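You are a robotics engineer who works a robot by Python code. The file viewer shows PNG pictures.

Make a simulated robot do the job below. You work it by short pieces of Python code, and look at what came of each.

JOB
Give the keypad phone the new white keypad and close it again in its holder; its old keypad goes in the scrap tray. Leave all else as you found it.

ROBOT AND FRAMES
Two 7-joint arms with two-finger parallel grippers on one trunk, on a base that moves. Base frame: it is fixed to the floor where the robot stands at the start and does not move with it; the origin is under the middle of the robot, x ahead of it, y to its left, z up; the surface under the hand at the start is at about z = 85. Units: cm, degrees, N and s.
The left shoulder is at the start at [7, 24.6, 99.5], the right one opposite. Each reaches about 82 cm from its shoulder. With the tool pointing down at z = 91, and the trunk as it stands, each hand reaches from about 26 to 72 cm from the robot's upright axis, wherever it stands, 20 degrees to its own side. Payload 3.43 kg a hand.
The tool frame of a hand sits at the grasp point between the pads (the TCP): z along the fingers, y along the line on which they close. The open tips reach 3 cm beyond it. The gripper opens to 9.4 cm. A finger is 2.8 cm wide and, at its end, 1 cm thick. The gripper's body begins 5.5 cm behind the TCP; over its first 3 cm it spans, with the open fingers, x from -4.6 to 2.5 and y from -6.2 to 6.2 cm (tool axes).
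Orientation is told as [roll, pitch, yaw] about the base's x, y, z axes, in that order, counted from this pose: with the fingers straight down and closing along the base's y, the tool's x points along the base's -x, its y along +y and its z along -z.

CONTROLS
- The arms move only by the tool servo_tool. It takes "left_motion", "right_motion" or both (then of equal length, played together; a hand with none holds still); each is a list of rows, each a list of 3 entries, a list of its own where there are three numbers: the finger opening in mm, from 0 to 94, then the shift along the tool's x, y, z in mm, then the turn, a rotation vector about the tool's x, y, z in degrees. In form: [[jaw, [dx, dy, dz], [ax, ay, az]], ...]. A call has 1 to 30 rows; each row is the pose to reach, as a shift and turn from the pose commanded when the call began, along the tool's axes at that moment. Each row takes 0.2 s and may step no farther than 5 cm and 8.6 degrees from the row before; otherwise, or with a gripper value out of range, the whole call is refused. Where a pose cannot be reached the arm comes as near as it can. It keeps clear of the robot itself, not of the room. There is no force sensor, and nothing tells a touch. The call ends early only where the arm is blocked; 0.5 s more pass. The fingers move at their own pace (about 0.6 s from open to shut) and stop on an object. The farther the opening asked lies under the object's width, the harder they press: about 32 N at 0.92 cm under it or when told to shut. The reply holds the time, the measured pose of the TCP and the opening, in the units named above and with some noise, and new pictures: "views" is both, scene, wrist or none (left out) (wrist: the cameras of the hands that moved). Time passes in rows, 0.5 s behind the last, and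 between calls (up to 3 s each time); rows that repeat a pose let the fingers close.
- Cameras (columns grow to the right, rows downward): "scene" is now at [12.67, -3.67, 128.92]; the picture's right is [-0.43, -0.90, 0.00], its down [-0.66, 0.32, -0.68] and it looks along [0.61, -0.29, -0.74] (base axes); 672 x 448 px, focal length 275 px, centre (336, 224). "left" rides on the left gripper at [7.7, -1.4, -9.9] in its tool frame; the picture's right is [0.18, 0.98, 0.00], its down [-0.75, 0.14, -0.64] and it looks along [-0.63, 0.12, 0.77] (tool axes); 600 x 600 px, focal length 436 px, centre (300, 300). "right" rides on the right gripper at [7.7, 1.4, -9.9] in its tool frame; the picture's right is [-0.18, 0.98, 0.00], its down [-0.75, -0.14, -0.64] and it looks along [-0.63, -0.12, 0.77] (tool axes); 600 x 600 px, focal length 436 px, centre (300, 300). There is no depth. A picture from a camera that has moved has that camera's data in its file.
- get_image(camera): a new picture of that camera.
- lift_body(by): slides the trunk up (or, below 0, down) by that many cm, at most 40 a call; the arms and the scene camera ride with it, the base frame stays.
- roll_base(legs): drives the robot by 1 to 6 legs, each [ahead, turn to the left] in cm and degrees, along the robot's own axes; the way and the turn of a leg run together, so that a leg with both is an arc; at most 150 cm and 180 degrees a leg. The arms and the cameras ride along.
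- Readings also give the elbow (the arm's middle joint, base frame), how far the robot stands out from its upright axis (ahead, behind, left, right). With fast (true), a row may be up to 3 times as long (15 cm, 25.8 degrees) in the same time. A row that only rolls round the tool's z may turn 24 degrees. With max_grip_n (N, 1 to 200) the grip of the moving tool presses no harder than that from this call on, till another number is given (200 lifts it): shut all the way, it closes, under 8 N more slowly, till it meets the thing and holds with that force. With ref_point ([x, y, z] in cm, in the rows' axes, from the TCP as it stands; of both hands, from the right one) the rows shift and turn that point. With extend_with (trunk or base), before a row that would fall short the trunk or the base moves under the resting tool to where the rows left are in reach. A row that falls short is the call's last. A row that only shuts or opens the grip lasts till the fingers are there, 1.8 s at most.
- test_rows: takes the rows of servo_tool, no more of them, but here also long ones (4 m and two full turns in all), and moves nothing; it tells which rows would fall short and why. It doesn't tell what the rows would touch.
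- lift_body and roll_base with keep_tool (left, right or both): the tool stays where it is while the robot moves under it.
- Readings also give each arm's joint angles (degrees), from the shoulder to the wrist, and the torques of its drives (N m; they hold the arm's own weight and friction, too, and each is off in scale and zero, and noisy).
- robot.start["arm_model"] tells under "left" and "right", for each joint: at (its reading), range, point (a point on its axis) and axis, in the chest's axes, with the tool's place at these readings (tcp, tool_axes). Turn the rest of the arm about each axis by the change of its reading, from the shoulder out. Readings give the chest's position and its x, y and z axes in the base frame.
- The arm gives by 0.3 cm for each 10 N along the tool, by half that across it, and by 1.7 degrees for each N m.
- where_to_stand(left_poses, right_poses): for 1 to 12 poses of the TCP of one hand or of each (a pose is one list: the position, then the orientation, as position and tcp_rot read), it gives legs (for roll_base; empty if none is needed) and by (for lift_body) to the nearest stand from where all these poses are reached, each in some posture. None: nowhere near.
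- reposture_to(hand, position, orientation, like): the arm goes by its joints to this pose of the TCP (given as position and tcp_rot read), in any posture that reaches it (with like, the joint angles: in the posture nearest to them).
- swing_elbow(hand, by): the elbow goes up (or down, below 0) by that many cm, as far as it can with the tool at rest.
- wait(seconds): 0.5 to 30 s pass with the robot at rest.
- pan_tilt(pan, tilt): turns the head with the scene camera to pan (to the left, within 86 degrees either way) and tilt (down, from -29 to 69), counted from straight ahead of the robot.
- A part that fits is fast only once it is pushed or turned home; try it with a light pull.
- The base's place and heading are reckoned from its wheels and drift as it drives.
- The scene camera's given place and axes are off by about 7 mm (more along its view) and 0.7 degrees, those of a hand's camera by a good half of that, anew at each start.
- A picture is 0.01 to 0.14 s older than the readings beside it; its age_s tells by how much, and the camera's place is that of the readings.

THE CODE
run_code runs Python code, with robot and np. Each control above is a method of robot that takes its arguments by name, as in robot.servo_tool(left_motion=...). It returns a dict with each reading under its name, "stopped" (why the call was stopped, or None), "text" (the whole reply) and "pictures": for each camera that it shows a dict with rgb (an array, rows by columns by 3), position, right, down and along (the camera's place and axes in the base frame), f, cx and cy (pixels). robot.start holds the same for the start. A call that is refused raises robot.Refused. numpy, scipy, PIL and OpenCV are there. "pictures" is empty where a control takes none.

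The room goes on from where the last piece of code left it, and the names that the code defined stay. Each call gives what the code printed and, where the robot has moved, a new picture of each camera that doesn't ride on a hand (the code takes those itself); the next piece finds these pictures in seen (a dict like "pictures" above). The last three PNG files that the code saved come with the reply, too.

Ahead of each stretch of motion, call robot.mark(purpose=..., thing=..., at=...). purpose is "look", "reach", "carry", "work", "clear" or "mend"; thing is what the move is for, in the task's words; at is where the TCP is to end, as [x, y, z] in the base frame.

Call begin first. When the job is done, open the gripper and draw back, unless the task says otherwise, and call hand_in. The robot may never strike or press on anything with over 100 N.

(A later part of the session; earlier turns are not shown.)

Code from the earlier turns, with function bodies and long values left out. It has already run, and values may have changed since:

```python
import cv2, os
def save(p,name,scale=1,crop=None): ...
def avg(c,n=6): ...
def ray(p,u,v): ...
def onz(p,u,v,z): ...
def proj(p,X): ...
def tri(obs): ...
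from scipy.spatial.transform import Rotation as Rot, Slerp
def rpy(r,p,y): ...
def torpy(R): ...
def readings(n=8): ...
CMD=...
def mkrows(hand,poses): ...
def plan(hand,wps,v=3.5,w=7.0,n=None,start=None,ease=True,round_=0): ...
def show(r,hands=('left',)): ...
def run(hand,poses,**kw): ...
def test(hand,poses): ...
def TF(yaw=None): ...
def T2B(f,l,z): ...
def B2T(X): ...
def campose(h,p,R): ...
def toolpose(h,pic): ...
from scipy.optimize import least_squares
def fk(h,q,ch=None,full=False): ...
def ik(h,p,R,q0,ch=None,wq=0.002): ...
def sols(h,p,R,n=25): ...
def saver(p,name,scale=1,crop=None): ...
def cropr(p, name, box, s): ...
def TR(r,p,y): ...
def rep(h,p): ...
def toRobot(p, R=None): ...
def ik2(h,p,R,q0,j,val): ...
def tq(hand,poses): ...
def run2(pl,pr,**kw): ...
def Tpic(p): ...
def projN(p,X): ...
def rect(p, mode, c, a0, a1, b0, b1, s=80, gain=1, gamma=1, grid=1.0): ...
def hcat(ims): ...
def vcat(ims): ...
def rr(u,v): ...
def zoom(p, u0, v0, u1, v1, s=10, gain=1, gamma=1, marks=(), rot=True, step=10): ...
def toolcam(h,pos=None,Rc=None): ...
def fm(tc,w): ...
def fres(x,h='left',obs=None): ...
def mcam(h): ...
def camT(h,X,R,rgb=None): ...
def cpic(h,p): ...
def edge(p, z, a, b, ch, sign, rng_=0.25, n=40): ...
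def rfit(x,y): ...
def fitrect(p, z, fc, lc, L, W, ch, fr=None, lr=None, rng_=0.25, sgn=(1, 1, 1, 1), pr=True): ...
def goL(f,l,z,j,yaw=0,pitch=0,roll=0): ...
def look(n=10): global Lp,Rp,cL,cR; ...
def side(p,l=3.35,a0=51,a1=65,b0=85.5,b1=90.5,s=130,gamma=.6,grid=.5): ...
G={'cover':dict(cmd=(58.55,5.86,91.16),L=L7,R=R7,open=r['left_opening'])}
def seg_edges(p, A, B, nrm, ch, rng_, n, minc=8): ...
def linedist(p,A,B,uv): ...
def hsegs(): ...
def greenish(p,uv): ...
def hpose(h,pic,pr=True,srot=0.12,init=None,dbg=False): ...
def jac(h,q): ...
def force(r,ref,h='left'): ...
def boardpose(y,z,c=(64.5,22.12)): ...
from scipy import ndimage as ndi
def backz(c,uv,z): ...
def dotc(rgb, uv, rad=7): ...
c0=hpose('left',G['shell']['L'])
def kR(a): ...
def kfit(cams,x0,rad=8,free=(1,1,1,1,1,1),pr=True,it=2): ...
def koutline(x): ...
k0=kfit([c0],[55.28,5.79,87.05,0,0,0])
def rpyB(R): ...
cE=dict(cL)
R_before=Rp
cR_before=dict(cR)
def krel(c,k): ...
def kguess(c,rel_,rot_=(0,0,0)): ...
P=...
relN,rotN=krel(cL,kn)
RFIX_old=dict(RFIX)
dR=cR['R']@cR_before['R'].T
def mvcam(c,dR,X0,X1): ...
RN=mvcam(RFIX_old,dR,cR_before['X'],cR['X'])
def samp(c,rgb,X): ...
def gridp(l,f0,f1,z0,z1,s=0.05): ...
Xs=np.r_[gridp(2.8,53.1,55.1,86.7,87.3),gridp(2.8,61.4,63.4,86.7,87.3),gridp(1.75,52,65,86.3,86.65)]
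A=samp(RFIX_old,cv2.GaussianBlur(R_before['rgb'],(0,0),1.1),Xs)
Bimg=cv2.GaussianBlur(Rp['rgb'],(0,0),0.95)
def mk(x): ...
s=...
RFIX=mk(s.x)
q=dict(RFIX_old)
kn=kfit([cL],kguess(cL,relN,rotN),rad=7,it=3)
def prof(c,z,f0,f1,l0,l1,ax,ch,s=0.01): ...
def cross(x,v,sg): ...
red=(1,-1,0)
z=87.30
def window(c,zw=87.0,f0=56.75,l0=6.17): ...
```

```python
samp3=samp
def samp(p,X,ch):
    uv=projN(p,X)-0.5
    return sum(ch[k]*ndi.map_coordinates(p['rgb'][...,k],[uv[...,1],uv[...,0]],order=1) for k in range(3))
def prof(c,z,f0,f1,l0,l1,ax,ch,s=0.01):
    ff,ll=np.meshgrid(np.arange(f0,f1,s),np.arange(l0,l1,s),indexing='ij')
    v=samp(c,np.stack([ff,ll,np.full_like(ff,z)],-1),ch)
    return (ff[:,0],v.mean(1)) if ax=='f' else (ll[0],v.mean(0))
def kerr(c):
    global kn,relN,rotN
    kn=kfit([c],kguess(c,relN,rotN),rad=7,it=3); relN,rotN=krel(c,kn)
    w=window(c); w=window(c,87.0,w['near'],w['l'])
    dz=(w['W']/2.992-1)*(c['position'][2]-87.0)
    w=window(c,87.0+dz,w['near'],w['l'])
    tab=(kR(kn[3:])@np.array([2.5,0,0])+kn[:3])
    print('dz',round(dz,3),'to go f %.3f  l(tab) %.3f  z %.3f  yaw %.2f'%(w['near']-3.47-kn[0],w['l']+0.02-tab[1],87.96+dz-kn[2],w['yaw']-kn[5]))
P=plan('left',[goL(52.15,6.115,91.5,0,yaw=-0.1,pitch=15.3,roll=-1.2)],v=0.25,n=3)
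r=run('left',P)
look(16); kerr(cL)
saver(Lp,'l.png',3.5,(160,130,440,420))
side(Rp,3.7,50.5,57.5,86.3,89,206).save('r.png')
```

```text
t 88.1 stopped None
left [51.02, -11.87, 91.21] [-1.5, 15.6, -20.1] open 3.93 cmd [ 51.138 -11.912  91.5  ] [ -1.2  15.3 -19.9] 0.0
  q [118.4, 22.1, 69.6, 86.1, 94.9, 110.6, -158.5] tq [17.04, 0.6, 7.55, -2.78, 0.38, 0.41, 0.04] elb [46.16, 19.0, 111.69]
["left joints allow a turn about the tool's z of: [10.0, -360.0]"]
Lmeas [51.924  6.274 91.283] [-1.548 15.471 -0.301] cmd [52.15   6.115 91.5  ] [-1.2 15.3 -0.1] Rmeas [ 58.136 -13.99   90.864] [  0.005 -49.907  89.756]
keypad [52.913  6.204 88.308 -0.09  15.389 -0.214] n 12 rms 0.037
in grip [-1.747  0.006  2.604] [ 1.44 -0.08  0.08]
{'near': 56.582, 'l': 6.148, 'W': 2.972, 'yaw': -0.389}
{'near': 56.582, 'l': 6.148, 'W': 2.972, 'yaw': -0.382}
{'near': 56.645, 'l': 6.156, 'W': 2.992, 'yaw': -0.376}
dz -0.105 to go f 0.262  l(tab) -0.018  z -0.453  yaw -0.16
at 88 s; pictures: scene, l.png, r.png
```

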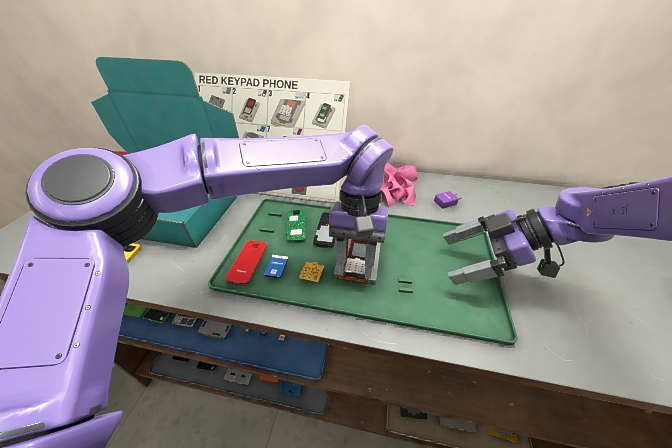

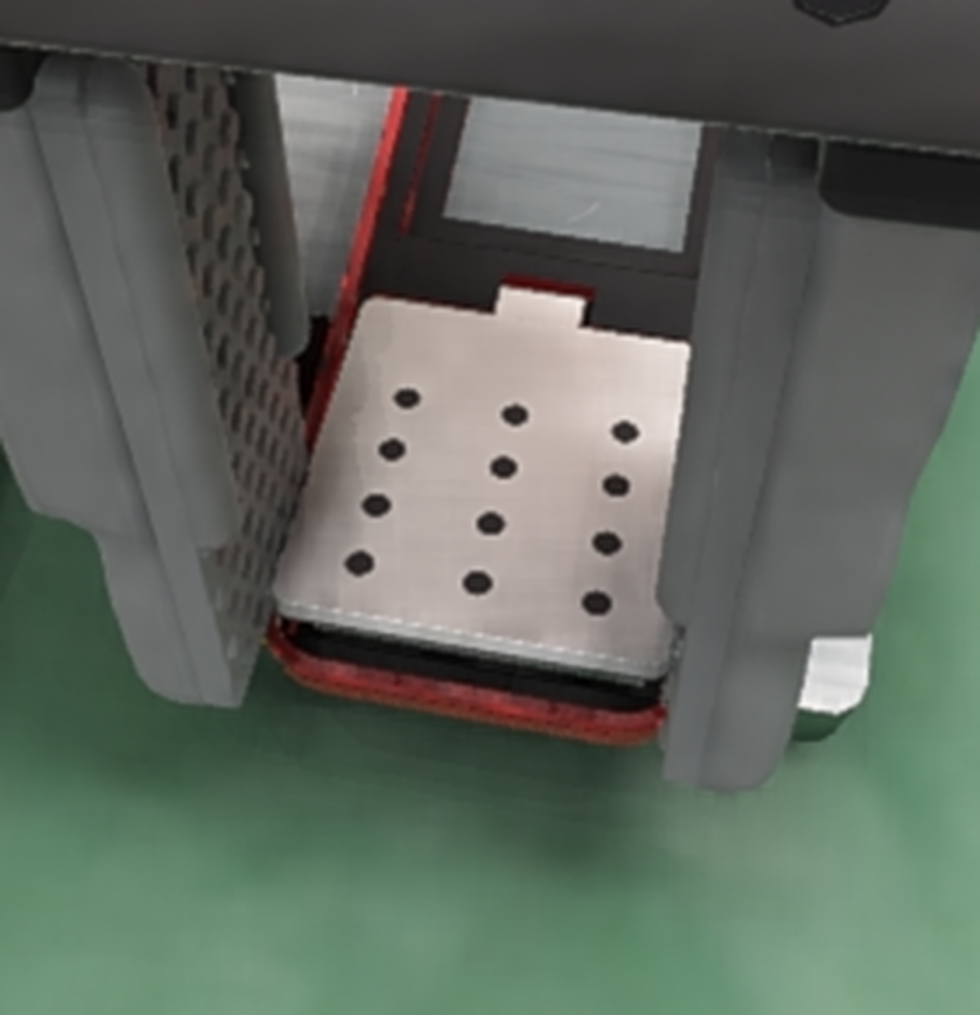

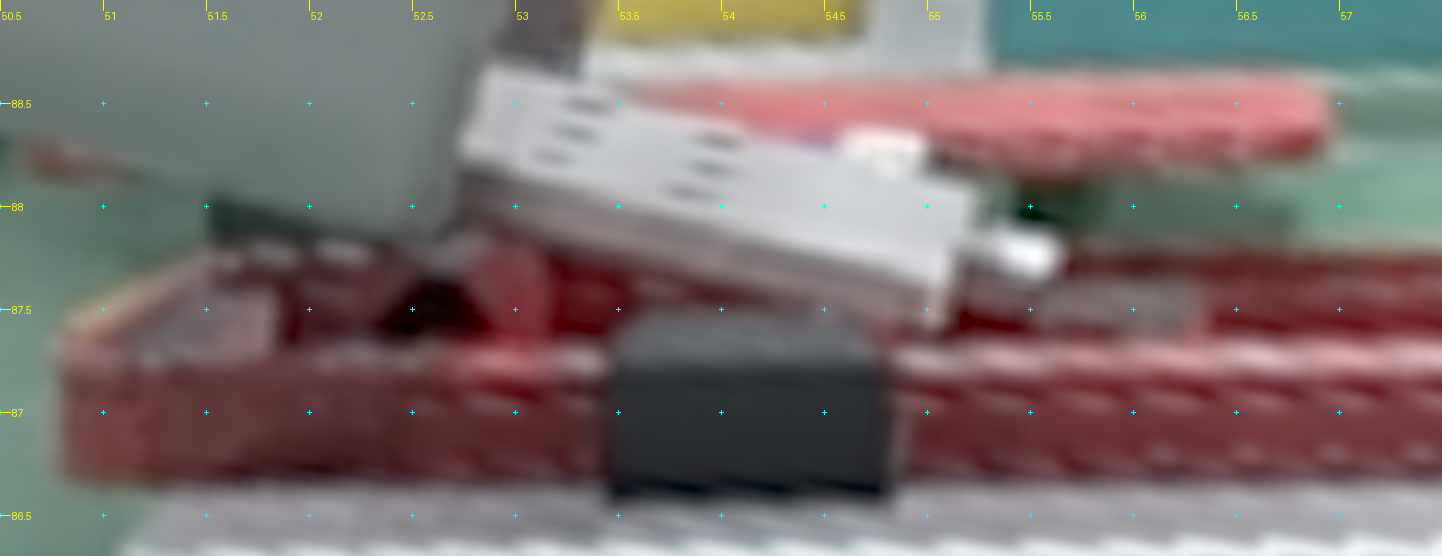

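```python
REF_K=[r]
P=plan('left',[goL(52.36,6.105,91.05,0,yaw=-0.1,pitch=15.3,roll=-1.2)],v=0.15,n=4)
r=run('left',P); force(r,REF_K)
look(16); kerr(cL)
saver(Lp,'l.png',3.5,(160,130,440,420))
side(Rp,3.7,50.5,57.5,86.3,89,206).save('r.png')
```

```text
t 89.0 stopped None
left [51.07, -11.9, 90.87] [-1.5, 15.5, -20.0] open 3.93 cmd [ 51.333 -11.992  91.05 ] [ -1.2  15.3 -19.9] 0.0
  q [118.0, 21.9, 69.5, 85.8, 94.8, 110.3, -158.5] tq [16.3, 1.34, 7.75, -2.29, 0.32, 0.24, 0.11] elb [46.46, 19.14, 111.65]
["left joints allow a turn about the tool's z of: [10.0, -360.0]"]
force by the arm (f,l,z) [-2.  2. -0.]
Lmeas [52.278  6.192 90.984] [-1.523 15.342 -0.305] cmd [52.36   6.105 91.05 ] [-1.2 15.3 -0.1] Rmeas [ 58.14  -14.001  90.865] [  0.01  -49.911  89.751]
keypad [53.274  6.126 88.011 -0.066 15.253 -0.219] n 12 rms 0.033
in grip [-1.747  0.008  2.603] [ 1.43 -0.09  0.08]
{'near': 56.781, 'l': 6.152, 'W': 2.985, 'yaw': -0.466}
{'near': 56.781, 'l': 6.152, 'W': 2.984, 'yaw': -0.463}
{'near': 56.807, 'l': 6.156, 'W': 2.992, 'yaw': -0.474}
dz -0.041 to go f 0.063  l(tab) 0.059  z -0.093  yaw -0.26
at 89 s; pictures: scene, l.png, r.png
```

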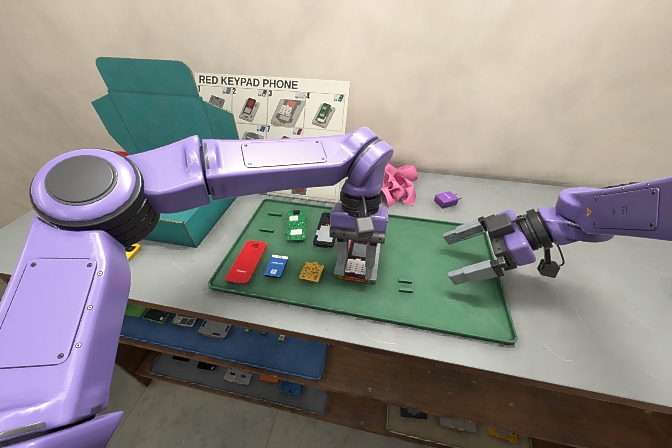

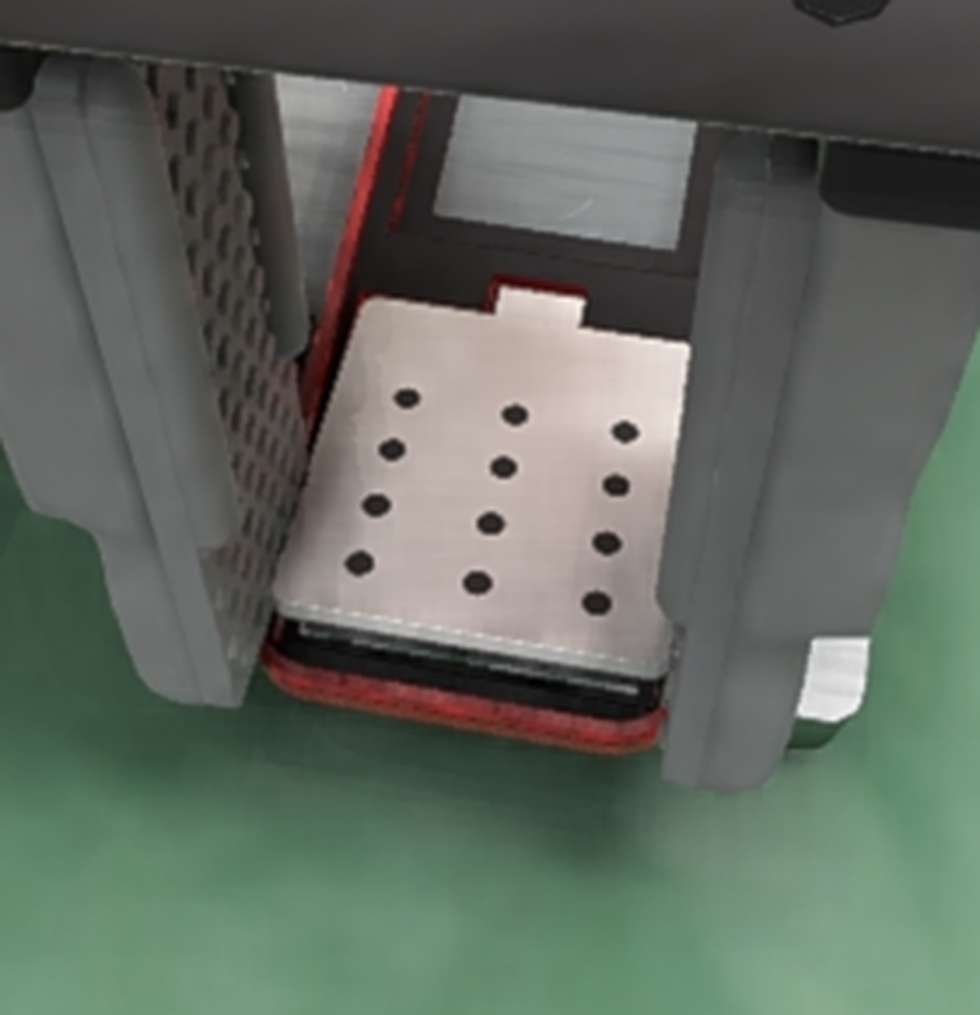

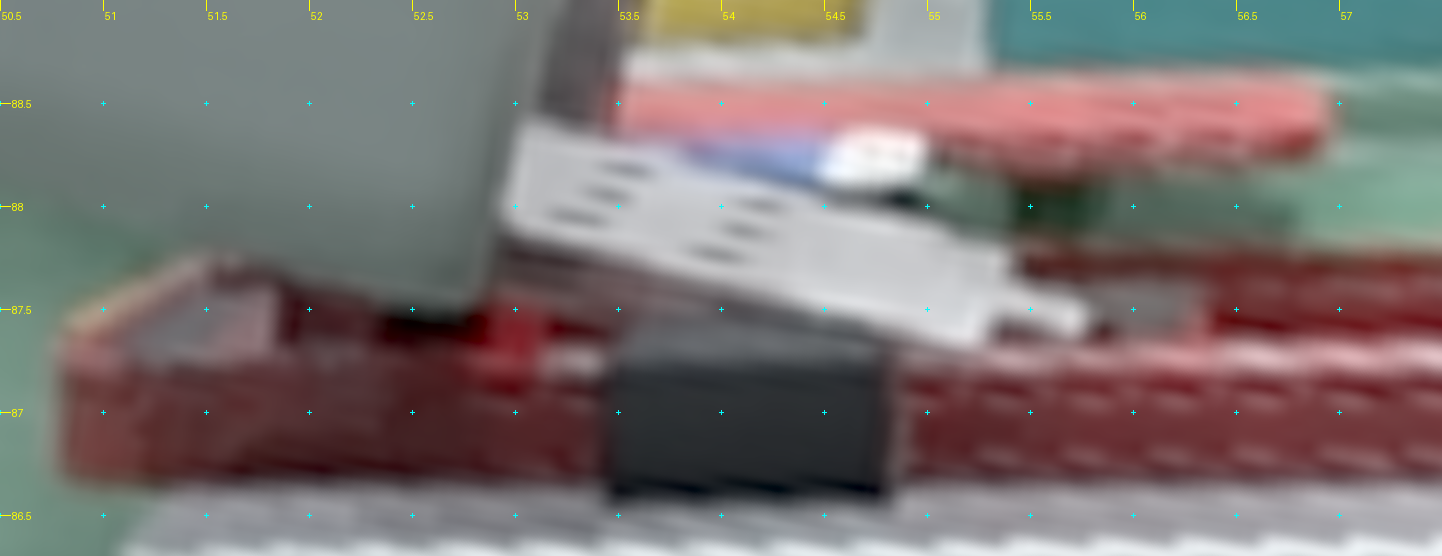

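```python
P=plan('left',[goL(52.38,6.145,90.95,0,yaw=-0.15,pitch=15.3,roll=-1.2)],n=2)
r=run('left',P); force(r,REF_K)
look(16); kerr(cL)
saver(Lp,'l.png',3.5,(160,130,440,420))
side(Rp,3.7,50.5,57.5,86.3,89,206).save('r.png')
```

```text
t 89.6 stopped None
left [51.28, -12.09, 90.83] [-1.5, 15.6, -20.0] open 3.93 cmd [ 51.365 -11.961  90.95 ] [ -1.2   15.3  -19.95] 0.0
  q [117.9, 21.8, 69.4, 85.5, 94.7, 110.3, -158.6] tq [15.7, 0.26, 7.45, -2.74, 0.22, -0.03, 0.1] elb [46.38, 19.01, 111.62]
["left joints allow a turn about the tool's z of: [10.0, -360.0]"]
force by the arm (f,l,z) [ 1.6 -2.  -2.8]
Lmeas [52.142  6.14  90.947] [-1.528 15.528 -0.37 ] cmd [52.38   6.145 90.95 ] [-1.2  15.3  -0.15] Rmeas [ 58.136 -13.991  90.874] [  0.001 -49.906  89.758]
keypad [53.128  6.072 87.976 -0.104 15.388 -0.287] n 12 rms 0.035
in grip [-1.746  0.007  2.6  ] [ 1.4  -0.14  0.08]
{'near': 56.546, 'l': 6.073, 'W': 2.98, 'yaw': -0.542}
{'near': 56.546, 'l': 6.073, 'W': 2.98, 'yaw': -0.519}
{'near': 56.585, 'l': 6.078, 'W': 2.992, 'yaw': -0.52}
dz -0.065 to go f -0.013  l(tab) 0.039  z -0.081  yaw -0.23
at 90 s; pictures: scene, l.png, r.png
```

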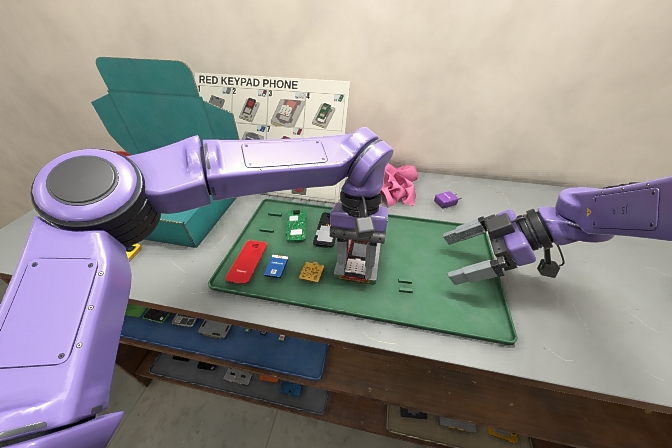

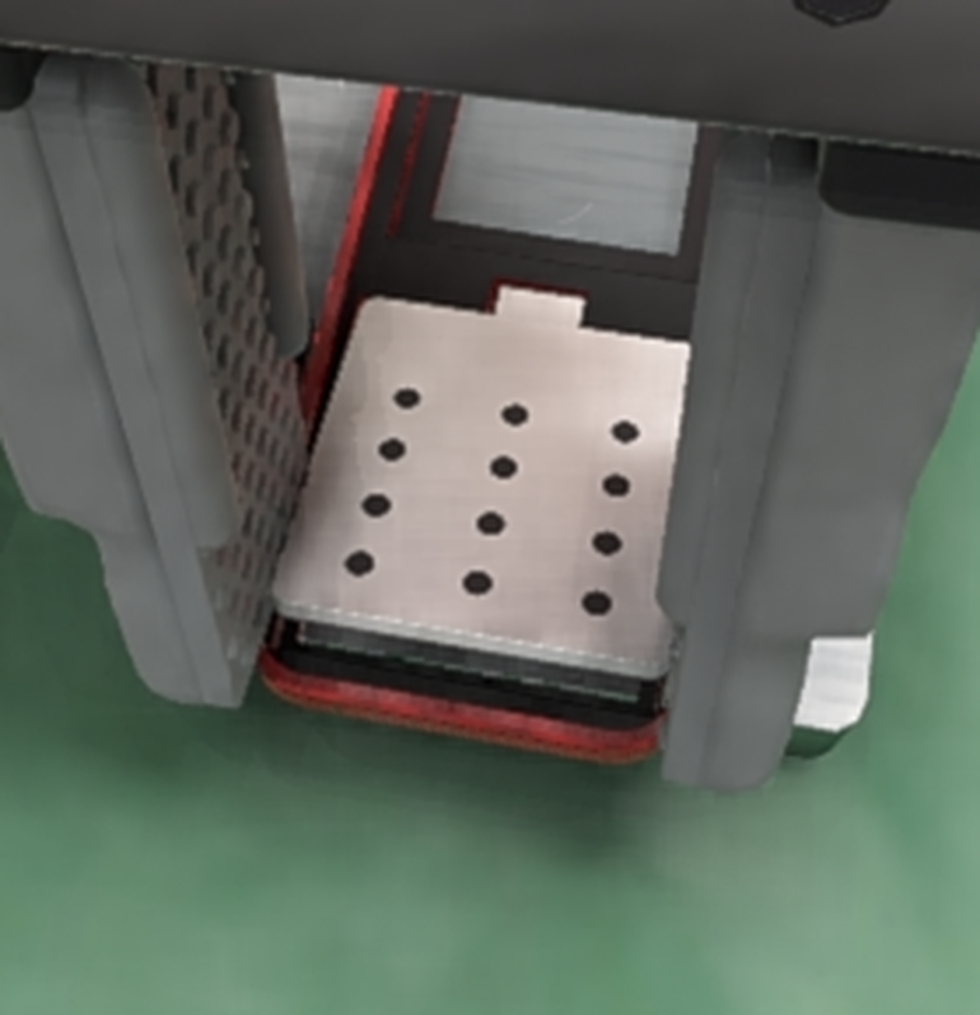

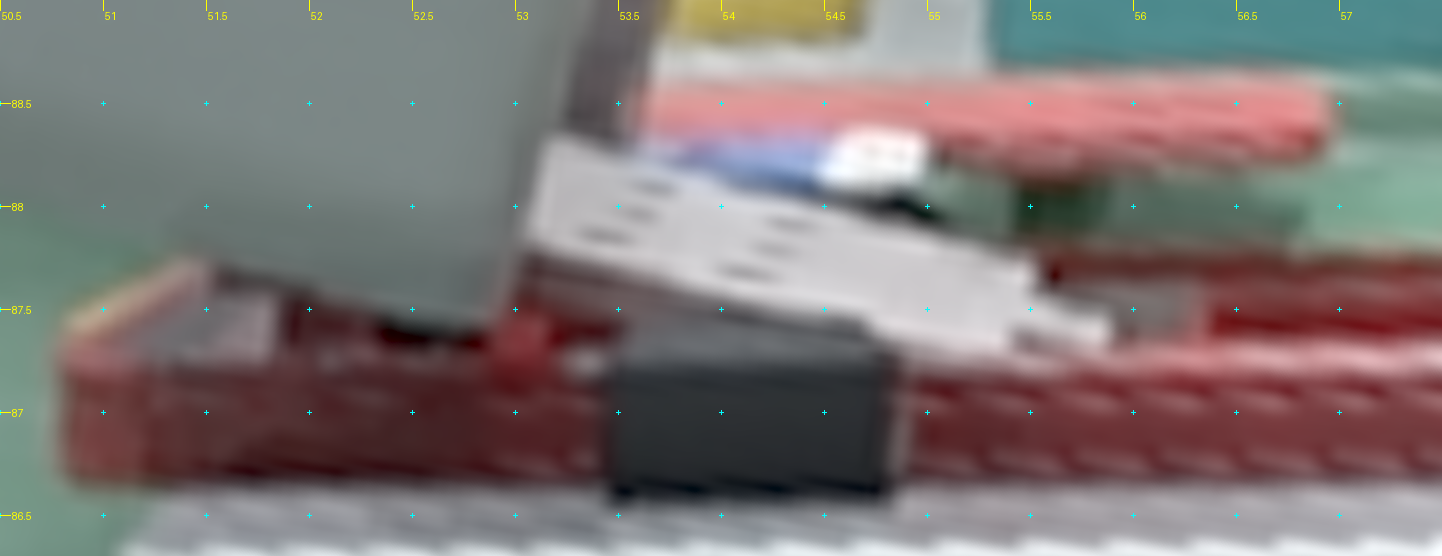

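```python
robot.mark(purpose='clear',thing='new white keypad',at=list(T2B(52.38,6.145,90.95)))
r=run('left',[goL(52.38,6.145,90.95,50,yaw=-0.15,pitch=15.3,roll=-1.2)])
look(16); kerr(cL)
saver(Lp,'l.png',3.5,(160,130,440,420))
side(Rp,3.7,50.5,57.5,86.3,89,206).save('r.png')
```

```text
t 90.3 stopped None
left [51.23, -12.03, 90.63] [-1.5, 15.5, -20.0] open 5.03 cmd [ 51.365 -11.961  90.95 ] [ -1.2   15.3  -19.95] 50
  q [117.7, 21.8, 69.4, 85.7, 94.7, 109.9, -158.3] tq [16.58, 1.57, 8.12, -2.28, 0.4, 0.22, 0.11] elb [46.38, 19.01, 111.62]
["left joints allow a turn about the tool's z of: [10.0, -360.0]"]
Lmeas [52.13   6.115 90.721] [-1.56 15.36 -0.29] cmd [52.38   6.145 90.95 ] [-1.2  15.3  -0.15] Rmeas [ 58.126 -13.994  90.874] [ -0.005 -49.905  89.764]
keypad [53.189  6.085 87.84  -0.147 15.714 -0.185] n 12 rms 0.043
in grip [-1.784  0.044  2.498] [1.38 0.35 0.11]
{'near': 56.545, 'l': 6.083, 'W': 2.971, 'yaw': -0.478}
{'near': 56.545, 'l': 6.083, 'W': 2.971, 'yaw': -0.471}
{'near': 56.611, 'l': 6.092, 'W': 2.992, 'yaw': -0.481}
dz -0.107 to go f -0.048  l(tab) 0.035  z 0.013  yaw -0.30
at 90 s; pictures: scene, l.png, r.png
```

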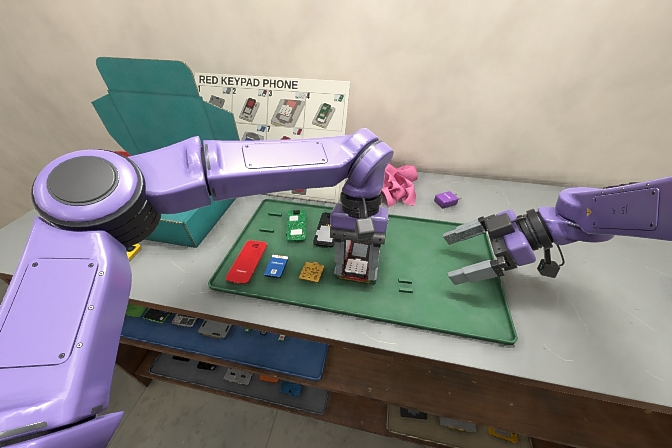

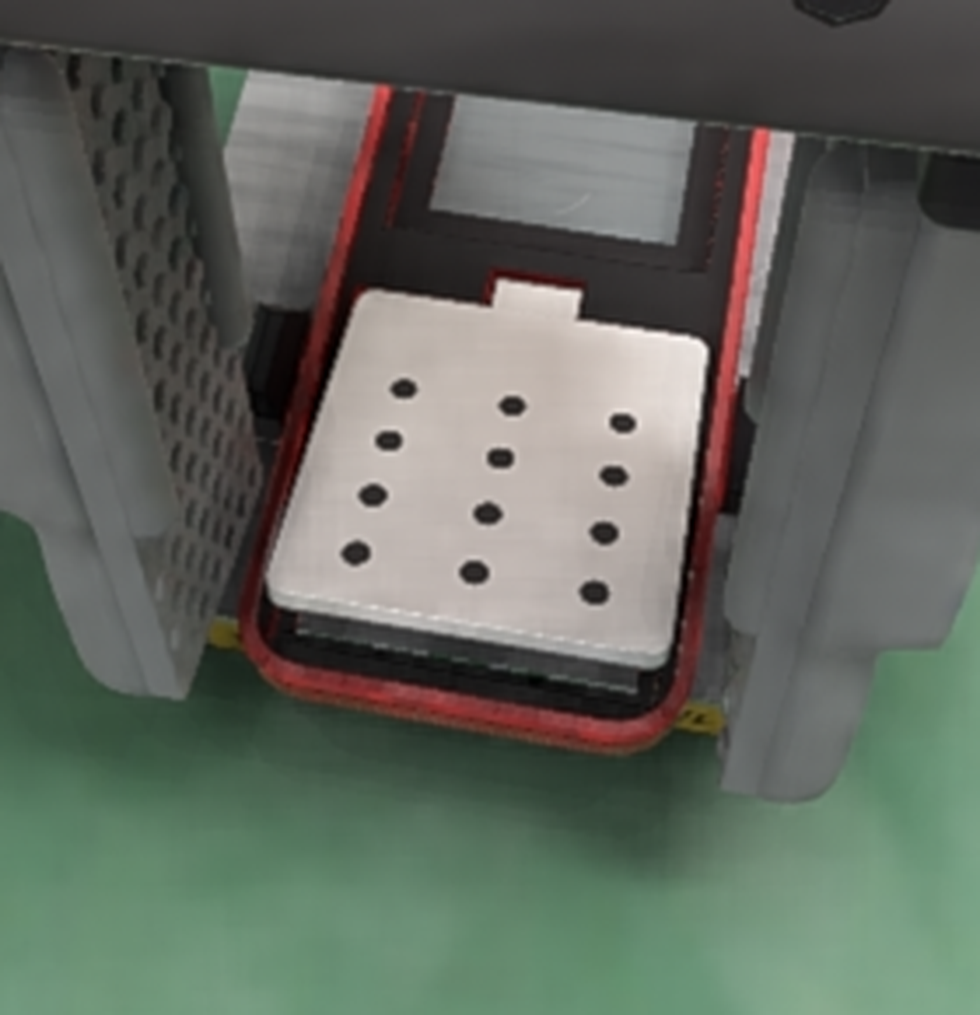

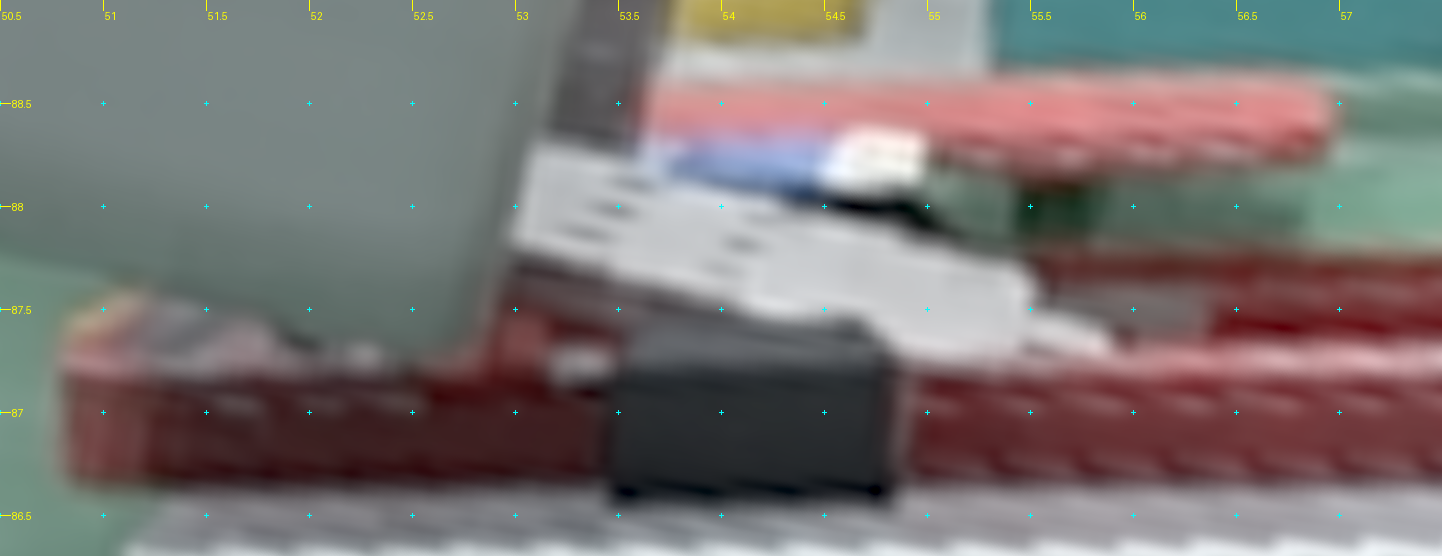

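```python
robot.mark(purpose='reach',thing='front shell',at=list(T2B(57.3,6.09,90.3)))
P=plan('left',[goL(52.6,6.12,92.1,55,yaw=-0.15,pitch=13,roll=-1),goL(55,6.1,92.4,57,yaw=-0.15,pitch=6),goL(57.3,6.1,92.0,57,yaw=-0.15,pitch=0),goL(57.3,6.1,90.3,57,yaw=-0.15)],v=1.4,w=4.5,round_=0.4)
print(len(P),tq('left',P))
r=run('left',P)
look(); c=hpose('left',Lp)
kk=kfit([c],[53.25,5.7,87.72,0,15.6,0.3],rad=9,it=3)
saver(Lp,'l.png',1.6)
side(Rp,3.35,49,66,85.5,90,85).save('r.png')
```

```text
7 every row is in reach
t 92.1 stopped None
left [55.82, -13.43, 90.16] [-0.3, 0.0, -20.3] open 5.64 cmd [ 55.979 -13.67   90.3  ] [  0.     0.   -19.95] 57.0
  q [118.4, 21.1, 68.9, 85.4, 86.9, 99.7, -153.1] tq [16.59, 1.56, 7.56, -2.45, 0.1, 0.02, 0.12] elb [46.29, 18.5, 112.08]
["left joints allow a turn about the tool's z of: [20.0, -320.0]"]
Lmeas [57.154  6.177 90.322] [-0.273  0.084 -0.509] cmd [57.3  6.1 90.3] [ 0.    0.   -0.15] Rmeas [ 58.136 -13.99   90.873] [ -0.    -49.901  89.761]
hpose [57.033  5.803 90.096] [-0.226 -0.048 -0.234] d [-0.121 -0.374 -0.226  0.046 -0.132  0.025] n [26, 19, 30, 28] rms [0.08 0.18 1.82 0.07]
keypad [53.198  5.698 87.699 -0.14  15.481 -0.006] n 12 rms 0.021
at 92 s; pictures: scene, l.png, r.png
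```

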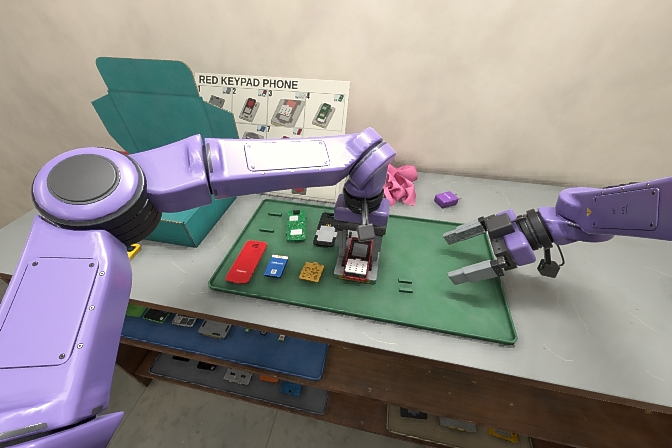

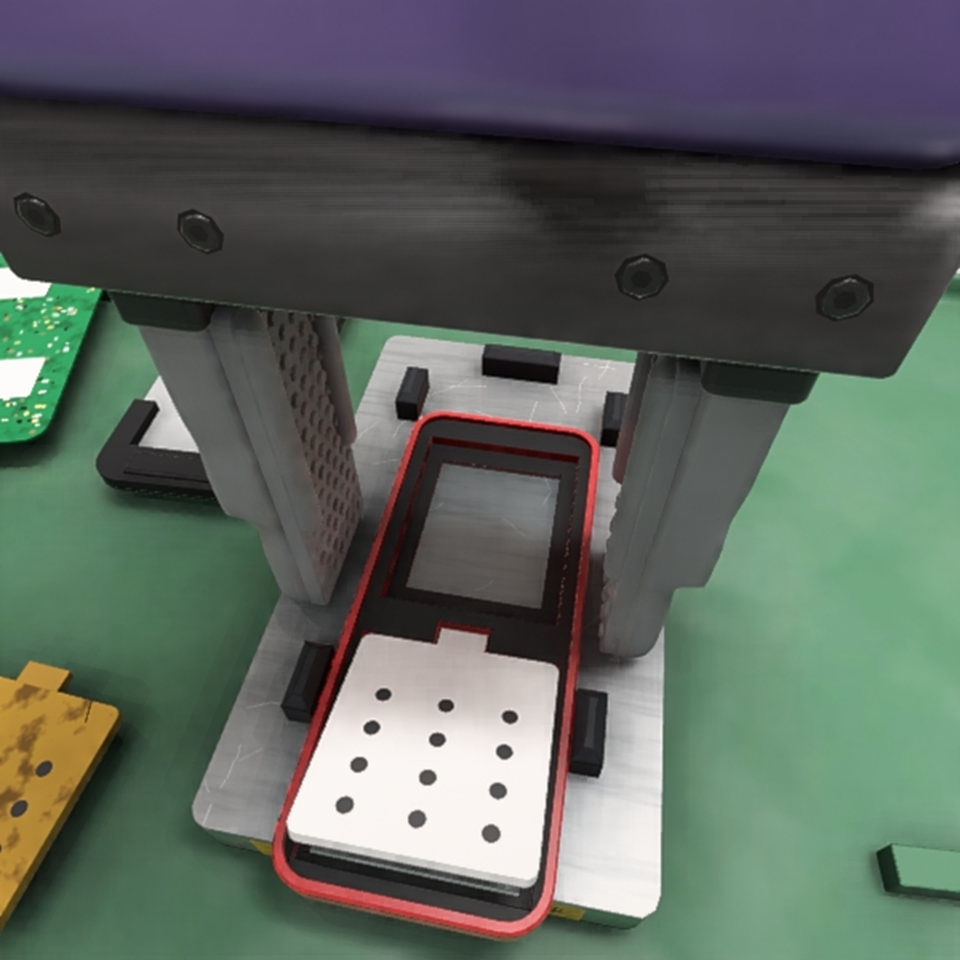

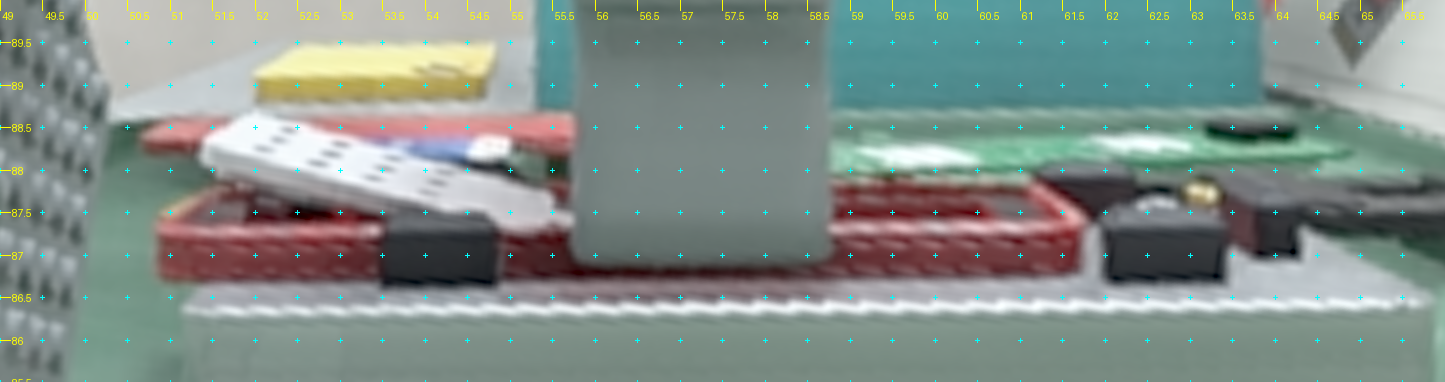

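```python
P=[goL(57.3,6.02,90.22,56.4,yaw=0.05)]*2+[goL(57.3,6.02,90.22,0,yaw=0.05)]
for p in P[:2]: pass
P=[goL(57.3,6.02,90.22,57,yaw=0.05)]*2+[goL(57.3,6.02,90.22,0,yaw=0.05)]
r=run('left',P,max_grip_n=7.5)
look(); c=hpose('left',Lp); G['shell2']=dict(cmd=[x.copy() if hasattr(x,'copy') else x for x in CMD['left']],L=Lp,R=Rp)
kk=kfit([c],kk,rad=9,it=3)
saver(Lp,'l.png',1.6)
```

```text
t 93.5 stopped None
left [55.82, -13.71, 90.03] [-0.4, 0.1, -20.0] open 4.77 cmd [ 55.952 -13.746  90.22 ] [  0.     0.   -19.75] 0
  q [118.2, 21.0, 68.9, 85.4, 86.8, 99.5, -152.7] tq [16.87, 0.88, 7.66, -2.74, 0.16, 0.07, 0.06] elb [46.31, 18.41, 111.85]
["left joints allow a turn about the tool's z of: [20.0, -320.0]"]
Lmeas [57.115  5.987 90.118] [-0.267  0.114 -0.347] cmd [57.3   6.02 90.22] [0.   0.   0.05] Rmeas [ 58.136 -13.99   90.864] [  0.001 -49.906  89.76 ]
hpose [56.99   5.702 89.929] [-0.243 -0.074  0.126] d [-0.125 -0.285 -0.189  0.024 -0.188  0.223] n [23, 23, 22, 24] rms [0.19 0.18 1.08 0.13]
keypad [53.188  5.69  87.702 -0.161 15.267 -0.232] n 12 rms 0.025
at 94 s; pictures: scene, l.png
```

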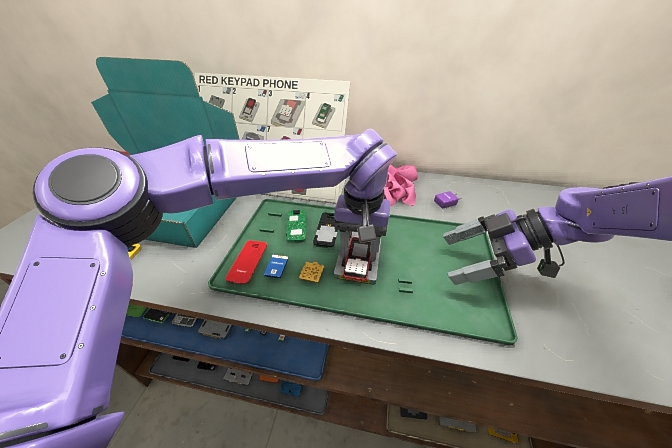

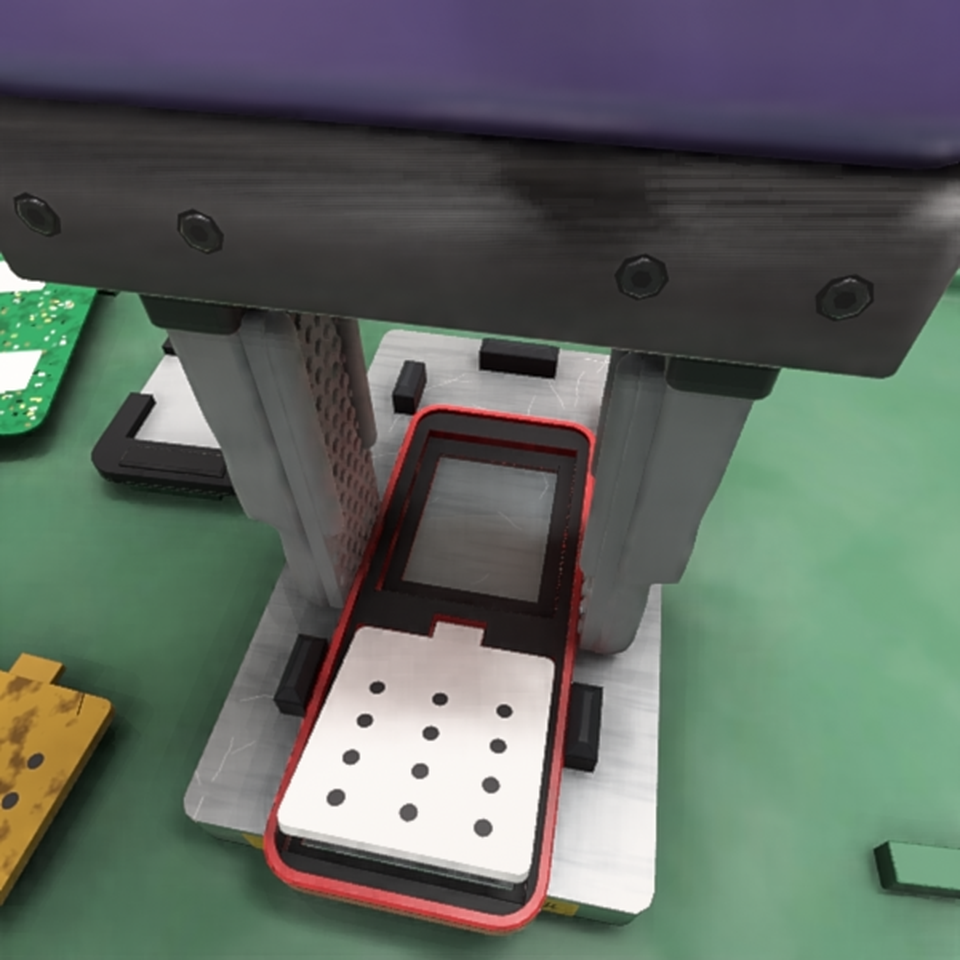

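```python
robot.mark(purpose='work',thing='front shell: let the new keypad down into its pocket',at=list(T2B(57.15,6.05,91.6)))
P=plan('left',[goL(57.15,6.05,91.65,0,yaw=0.05)],v=0.25)
print(len(P))
r=run('left',P,max_grip_n=15)
look(); c=hpose('left',Lp)
kk=kfit([c],kguess(c,(3.9,0.0,2.9)),rad=9,it=3); krel(c,kk)
print('old keypad, seated:'); krel(c0,k0)
saver(Lp,'l.png',4,(220,10,450,250))
side(Rp,3.35,49,66,85.5,90,85).save('r.png')
```

```text
8
t 95.5 stopped None
left [55.76, -13.83, 91.35] [-0.4, 0.2, -20.0] open 4.77 cmd [ 55.821 -13.667  91.65 ] [  0.     0.   -19.75] 0.0
  q [119.5, 20.8, 69.2, 84.8, 87.3, 101.1, -153.8] tq [17.54, 0.77, 7.92, -3.07, 0.2, 0.19, 0.02] elb [46.06, 18.5, 112.72]
["left joints allow a turn about the tool's z of: [10.0, -330.0]"]
Lmeas [57.006  6.004 91.334] [-0.349  0.138 -0.304] cmd [57.15  6.05 91.65] [0.   0.   0.05] Rmeas [ 58.139 -14.     90.865] [  0.005 -49.91   89.757]
hpose [57.043  5.65  91.233] [-0.224  0.371  0.1  ] d [ 0.037 -0.354 -0.1    0.124  0.234  0.153] n [24, 24, 31, 24] rms [0.12 0.09 0.96 0.12]
keypad [53.166  5.641 88.374 -0.056  0.168  0.017] n 12 rms 0.024
in grip [3.859 0.009 2.884] [ 0.17 -0.2  -0.08]
old keypad, seated:
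in grip [3.893 0.06  2.915] [ 0.12 -0.1  -0.1 ]
at 95 s; pictures: scene, l.png, r.png
```

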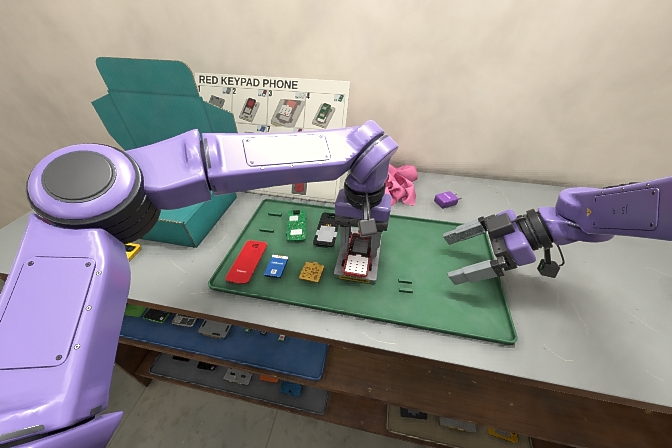

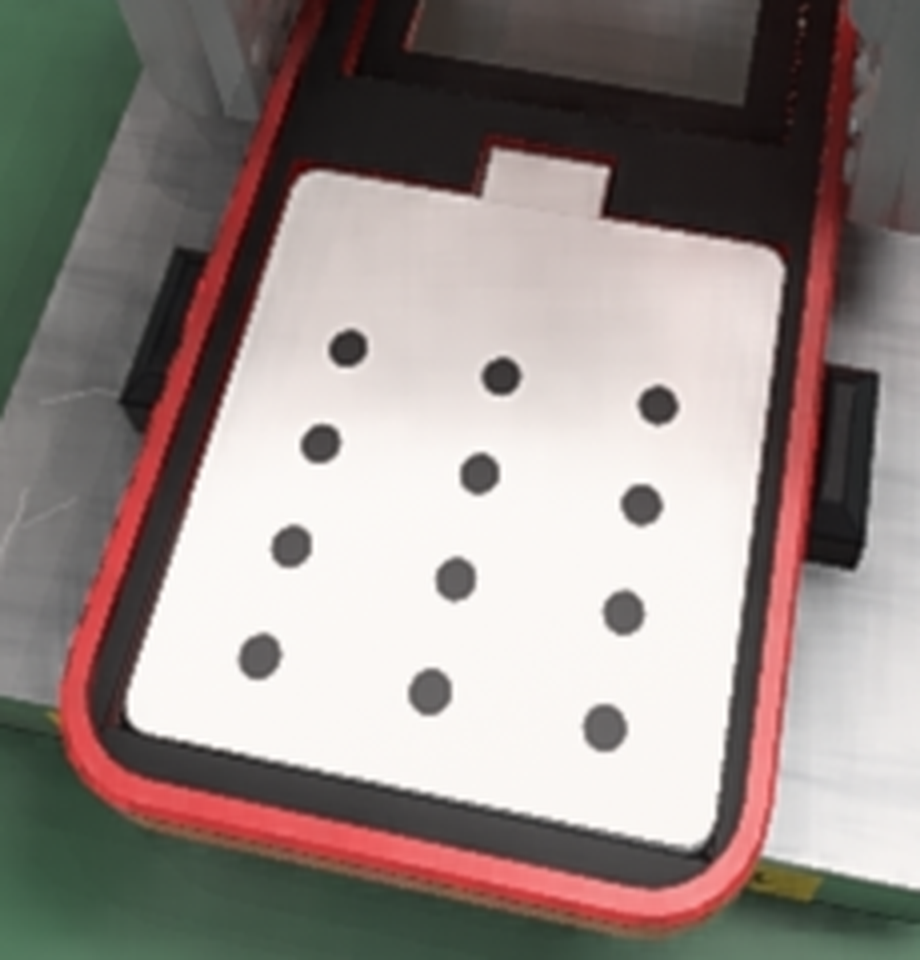

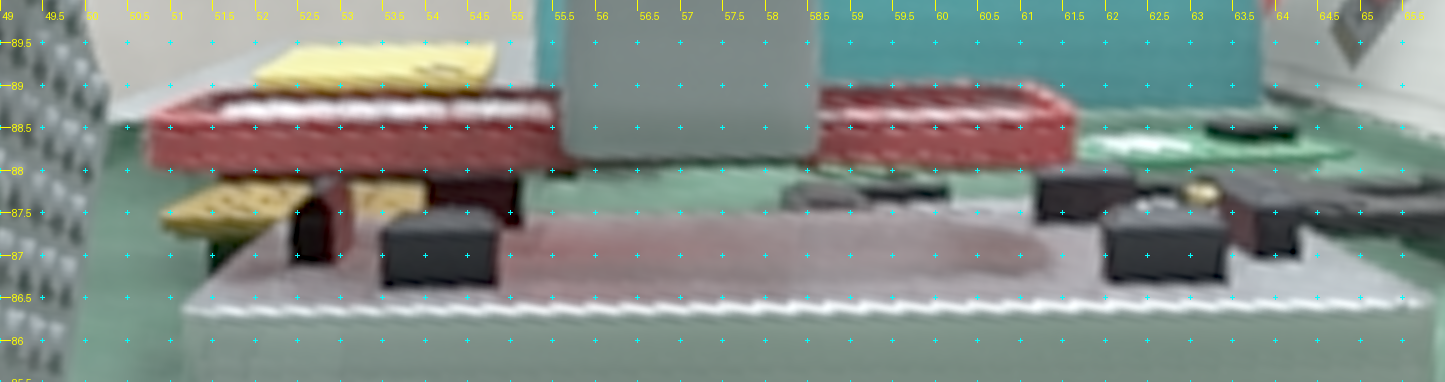

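```python
robot.mark(purpose='carry',thing='front shell back into its holder',at=list(T2B(59.3,6.1,90.25)))
P=plan('left',[goL(59.0,6.12,91.65,0,yaw=0.0),goL(59.33,6.12,91.35,0,yaw=0.0)],v=0.8,round_=0.2)
r=run('left',P)
look(); c=hpose('left',Lp)
kk=kfit([c],kguess(c,(3.86,0.0,2.88)),rad=9,it=3); krel(c,kk)
saver(Lp,'l.png',1.6)
side(Rp,3.35,49,66,85.5,90,85).save('r.png')
```

```text
t 97.0 stopped None
left [57.7, -14.35, 91.19] [-0.4, 0.1, -20.0] open 4.77 cmd [ 57.896 -14.339  91.35 ] [  0.    0.  -19.8] 0.0
  q [118.3, 18.4, 68.4, 78.9, 87.3, 101.7, -157.5] tq [17.16, 0.94, 7.24, -3.18, 0.17, 0.19, 0.04] elb [46.22, 17.25, 112.31]
["left joints allow a turn about the tool's z of: [10.0, -330.0]"]
Lmeas [59.163  5.977 91.161] [-0.312  0.16  -0.255] cmd [59.33  6.12 91.35] [0. 0. 0.] Rmeas [ 58.136 -13.99   90.873] [ -0.    -49.901  89.761]
hpose [59.13   5.731 91.082] [-0.313  0.187  0.08 ] d [-0.033 -0.246 -0.079 -0.001  0.027  0.085] n [26, 28, 0, 5] rms [ 0.06  0.11 -1.    0.06]
keypad [55.261  5.718 88.21  -0.152 -0.042  0.003] n 12 rms 0.027
in grip [3.859 0.009 2.884] [ 0.16 -0.23 -0.08]
at 97 s; pictures: scene, l.png, r.png
```

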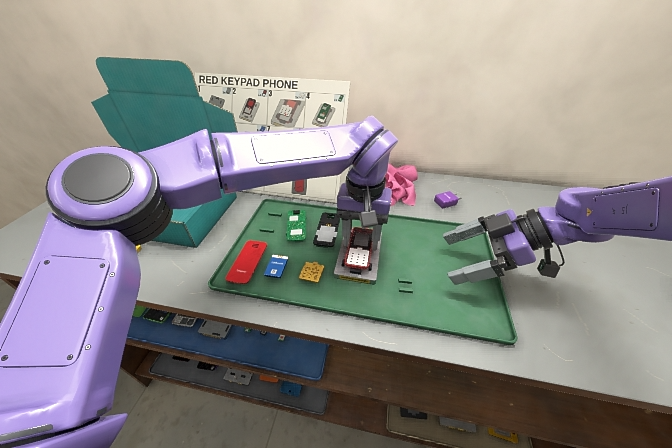

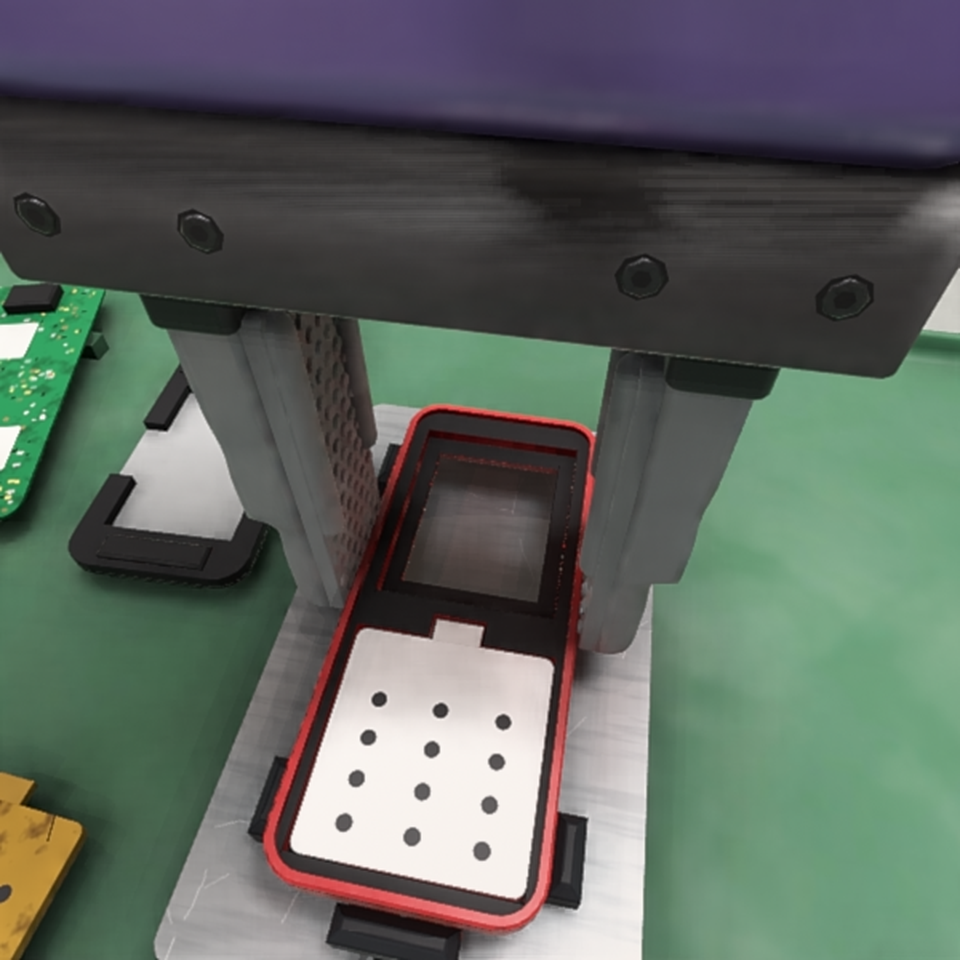

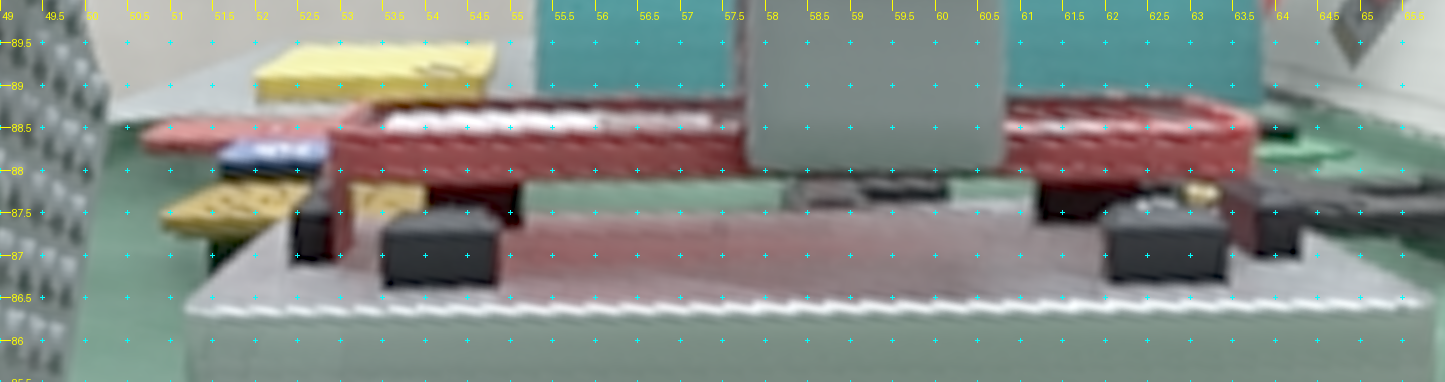

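```python
REF_S=[r]
P=plan('left',[goL(59.35,6.13,90.2,0,yaw=0.0)],v=0.35)
r=run('left',P); force(r,REF_S)
look(); c=hpose('left',Lp)
kk=kfit([c],kguess(c,(3.86,0.0,2.88)),rad=9,it=3); krel(c,kk)
saver(Lp,'l.png',1.6)
side(Rp,3.35,49,66,85.5,90,85).save('r.png')
```

```text
t 98.3 stopped None
left [57.67, -14.28, 90.02] [-0.3, 0.2, -20.0] open 4.8 cmd [ 57.918 -14.336  90.2  ] [  0.    0.  -19.8] 0.0
  q [117.2, 18.7, 68.2, 79.6, 87.0, 100.3, -156.4] tq [17.61, 1.21, 6.83, -2.73, -0.03, -0.07, 0.09] elb [46.47, 16.98, 111.42]
["left joints allow a turn about the tool's z of: [10.0, -330.0]"]
force by the arm (f,l,z) [-3.   2.3  1.1]
Lmeas [59.143  6.089 89.962] [-0.337  0.145 -0.278] cmd [59.35  6.13 90.2 ] [0. 0. 0.] Rmeas [ 58.114 -14.054  90.872] [  0.155 -49.999  89.599]
hpose [59.167  5.781 89.924] [-0.26   0.168  0.062] d [ 0.024 -0.309 -0.039  0.077  0.023  0.09 ] n [26, 26, 0, 23] rms [ 0.06  0.11 -1.    0.1 ]
keypad [55.305  5.761 87.089 -0.512  0.245  0.18 ] n 12 rms 0.027
in grip [ 3.855 -0.003  2.846] [-0.25  0.08  0.12]
at 98 s; pictures: scene, l.png, r.png
```

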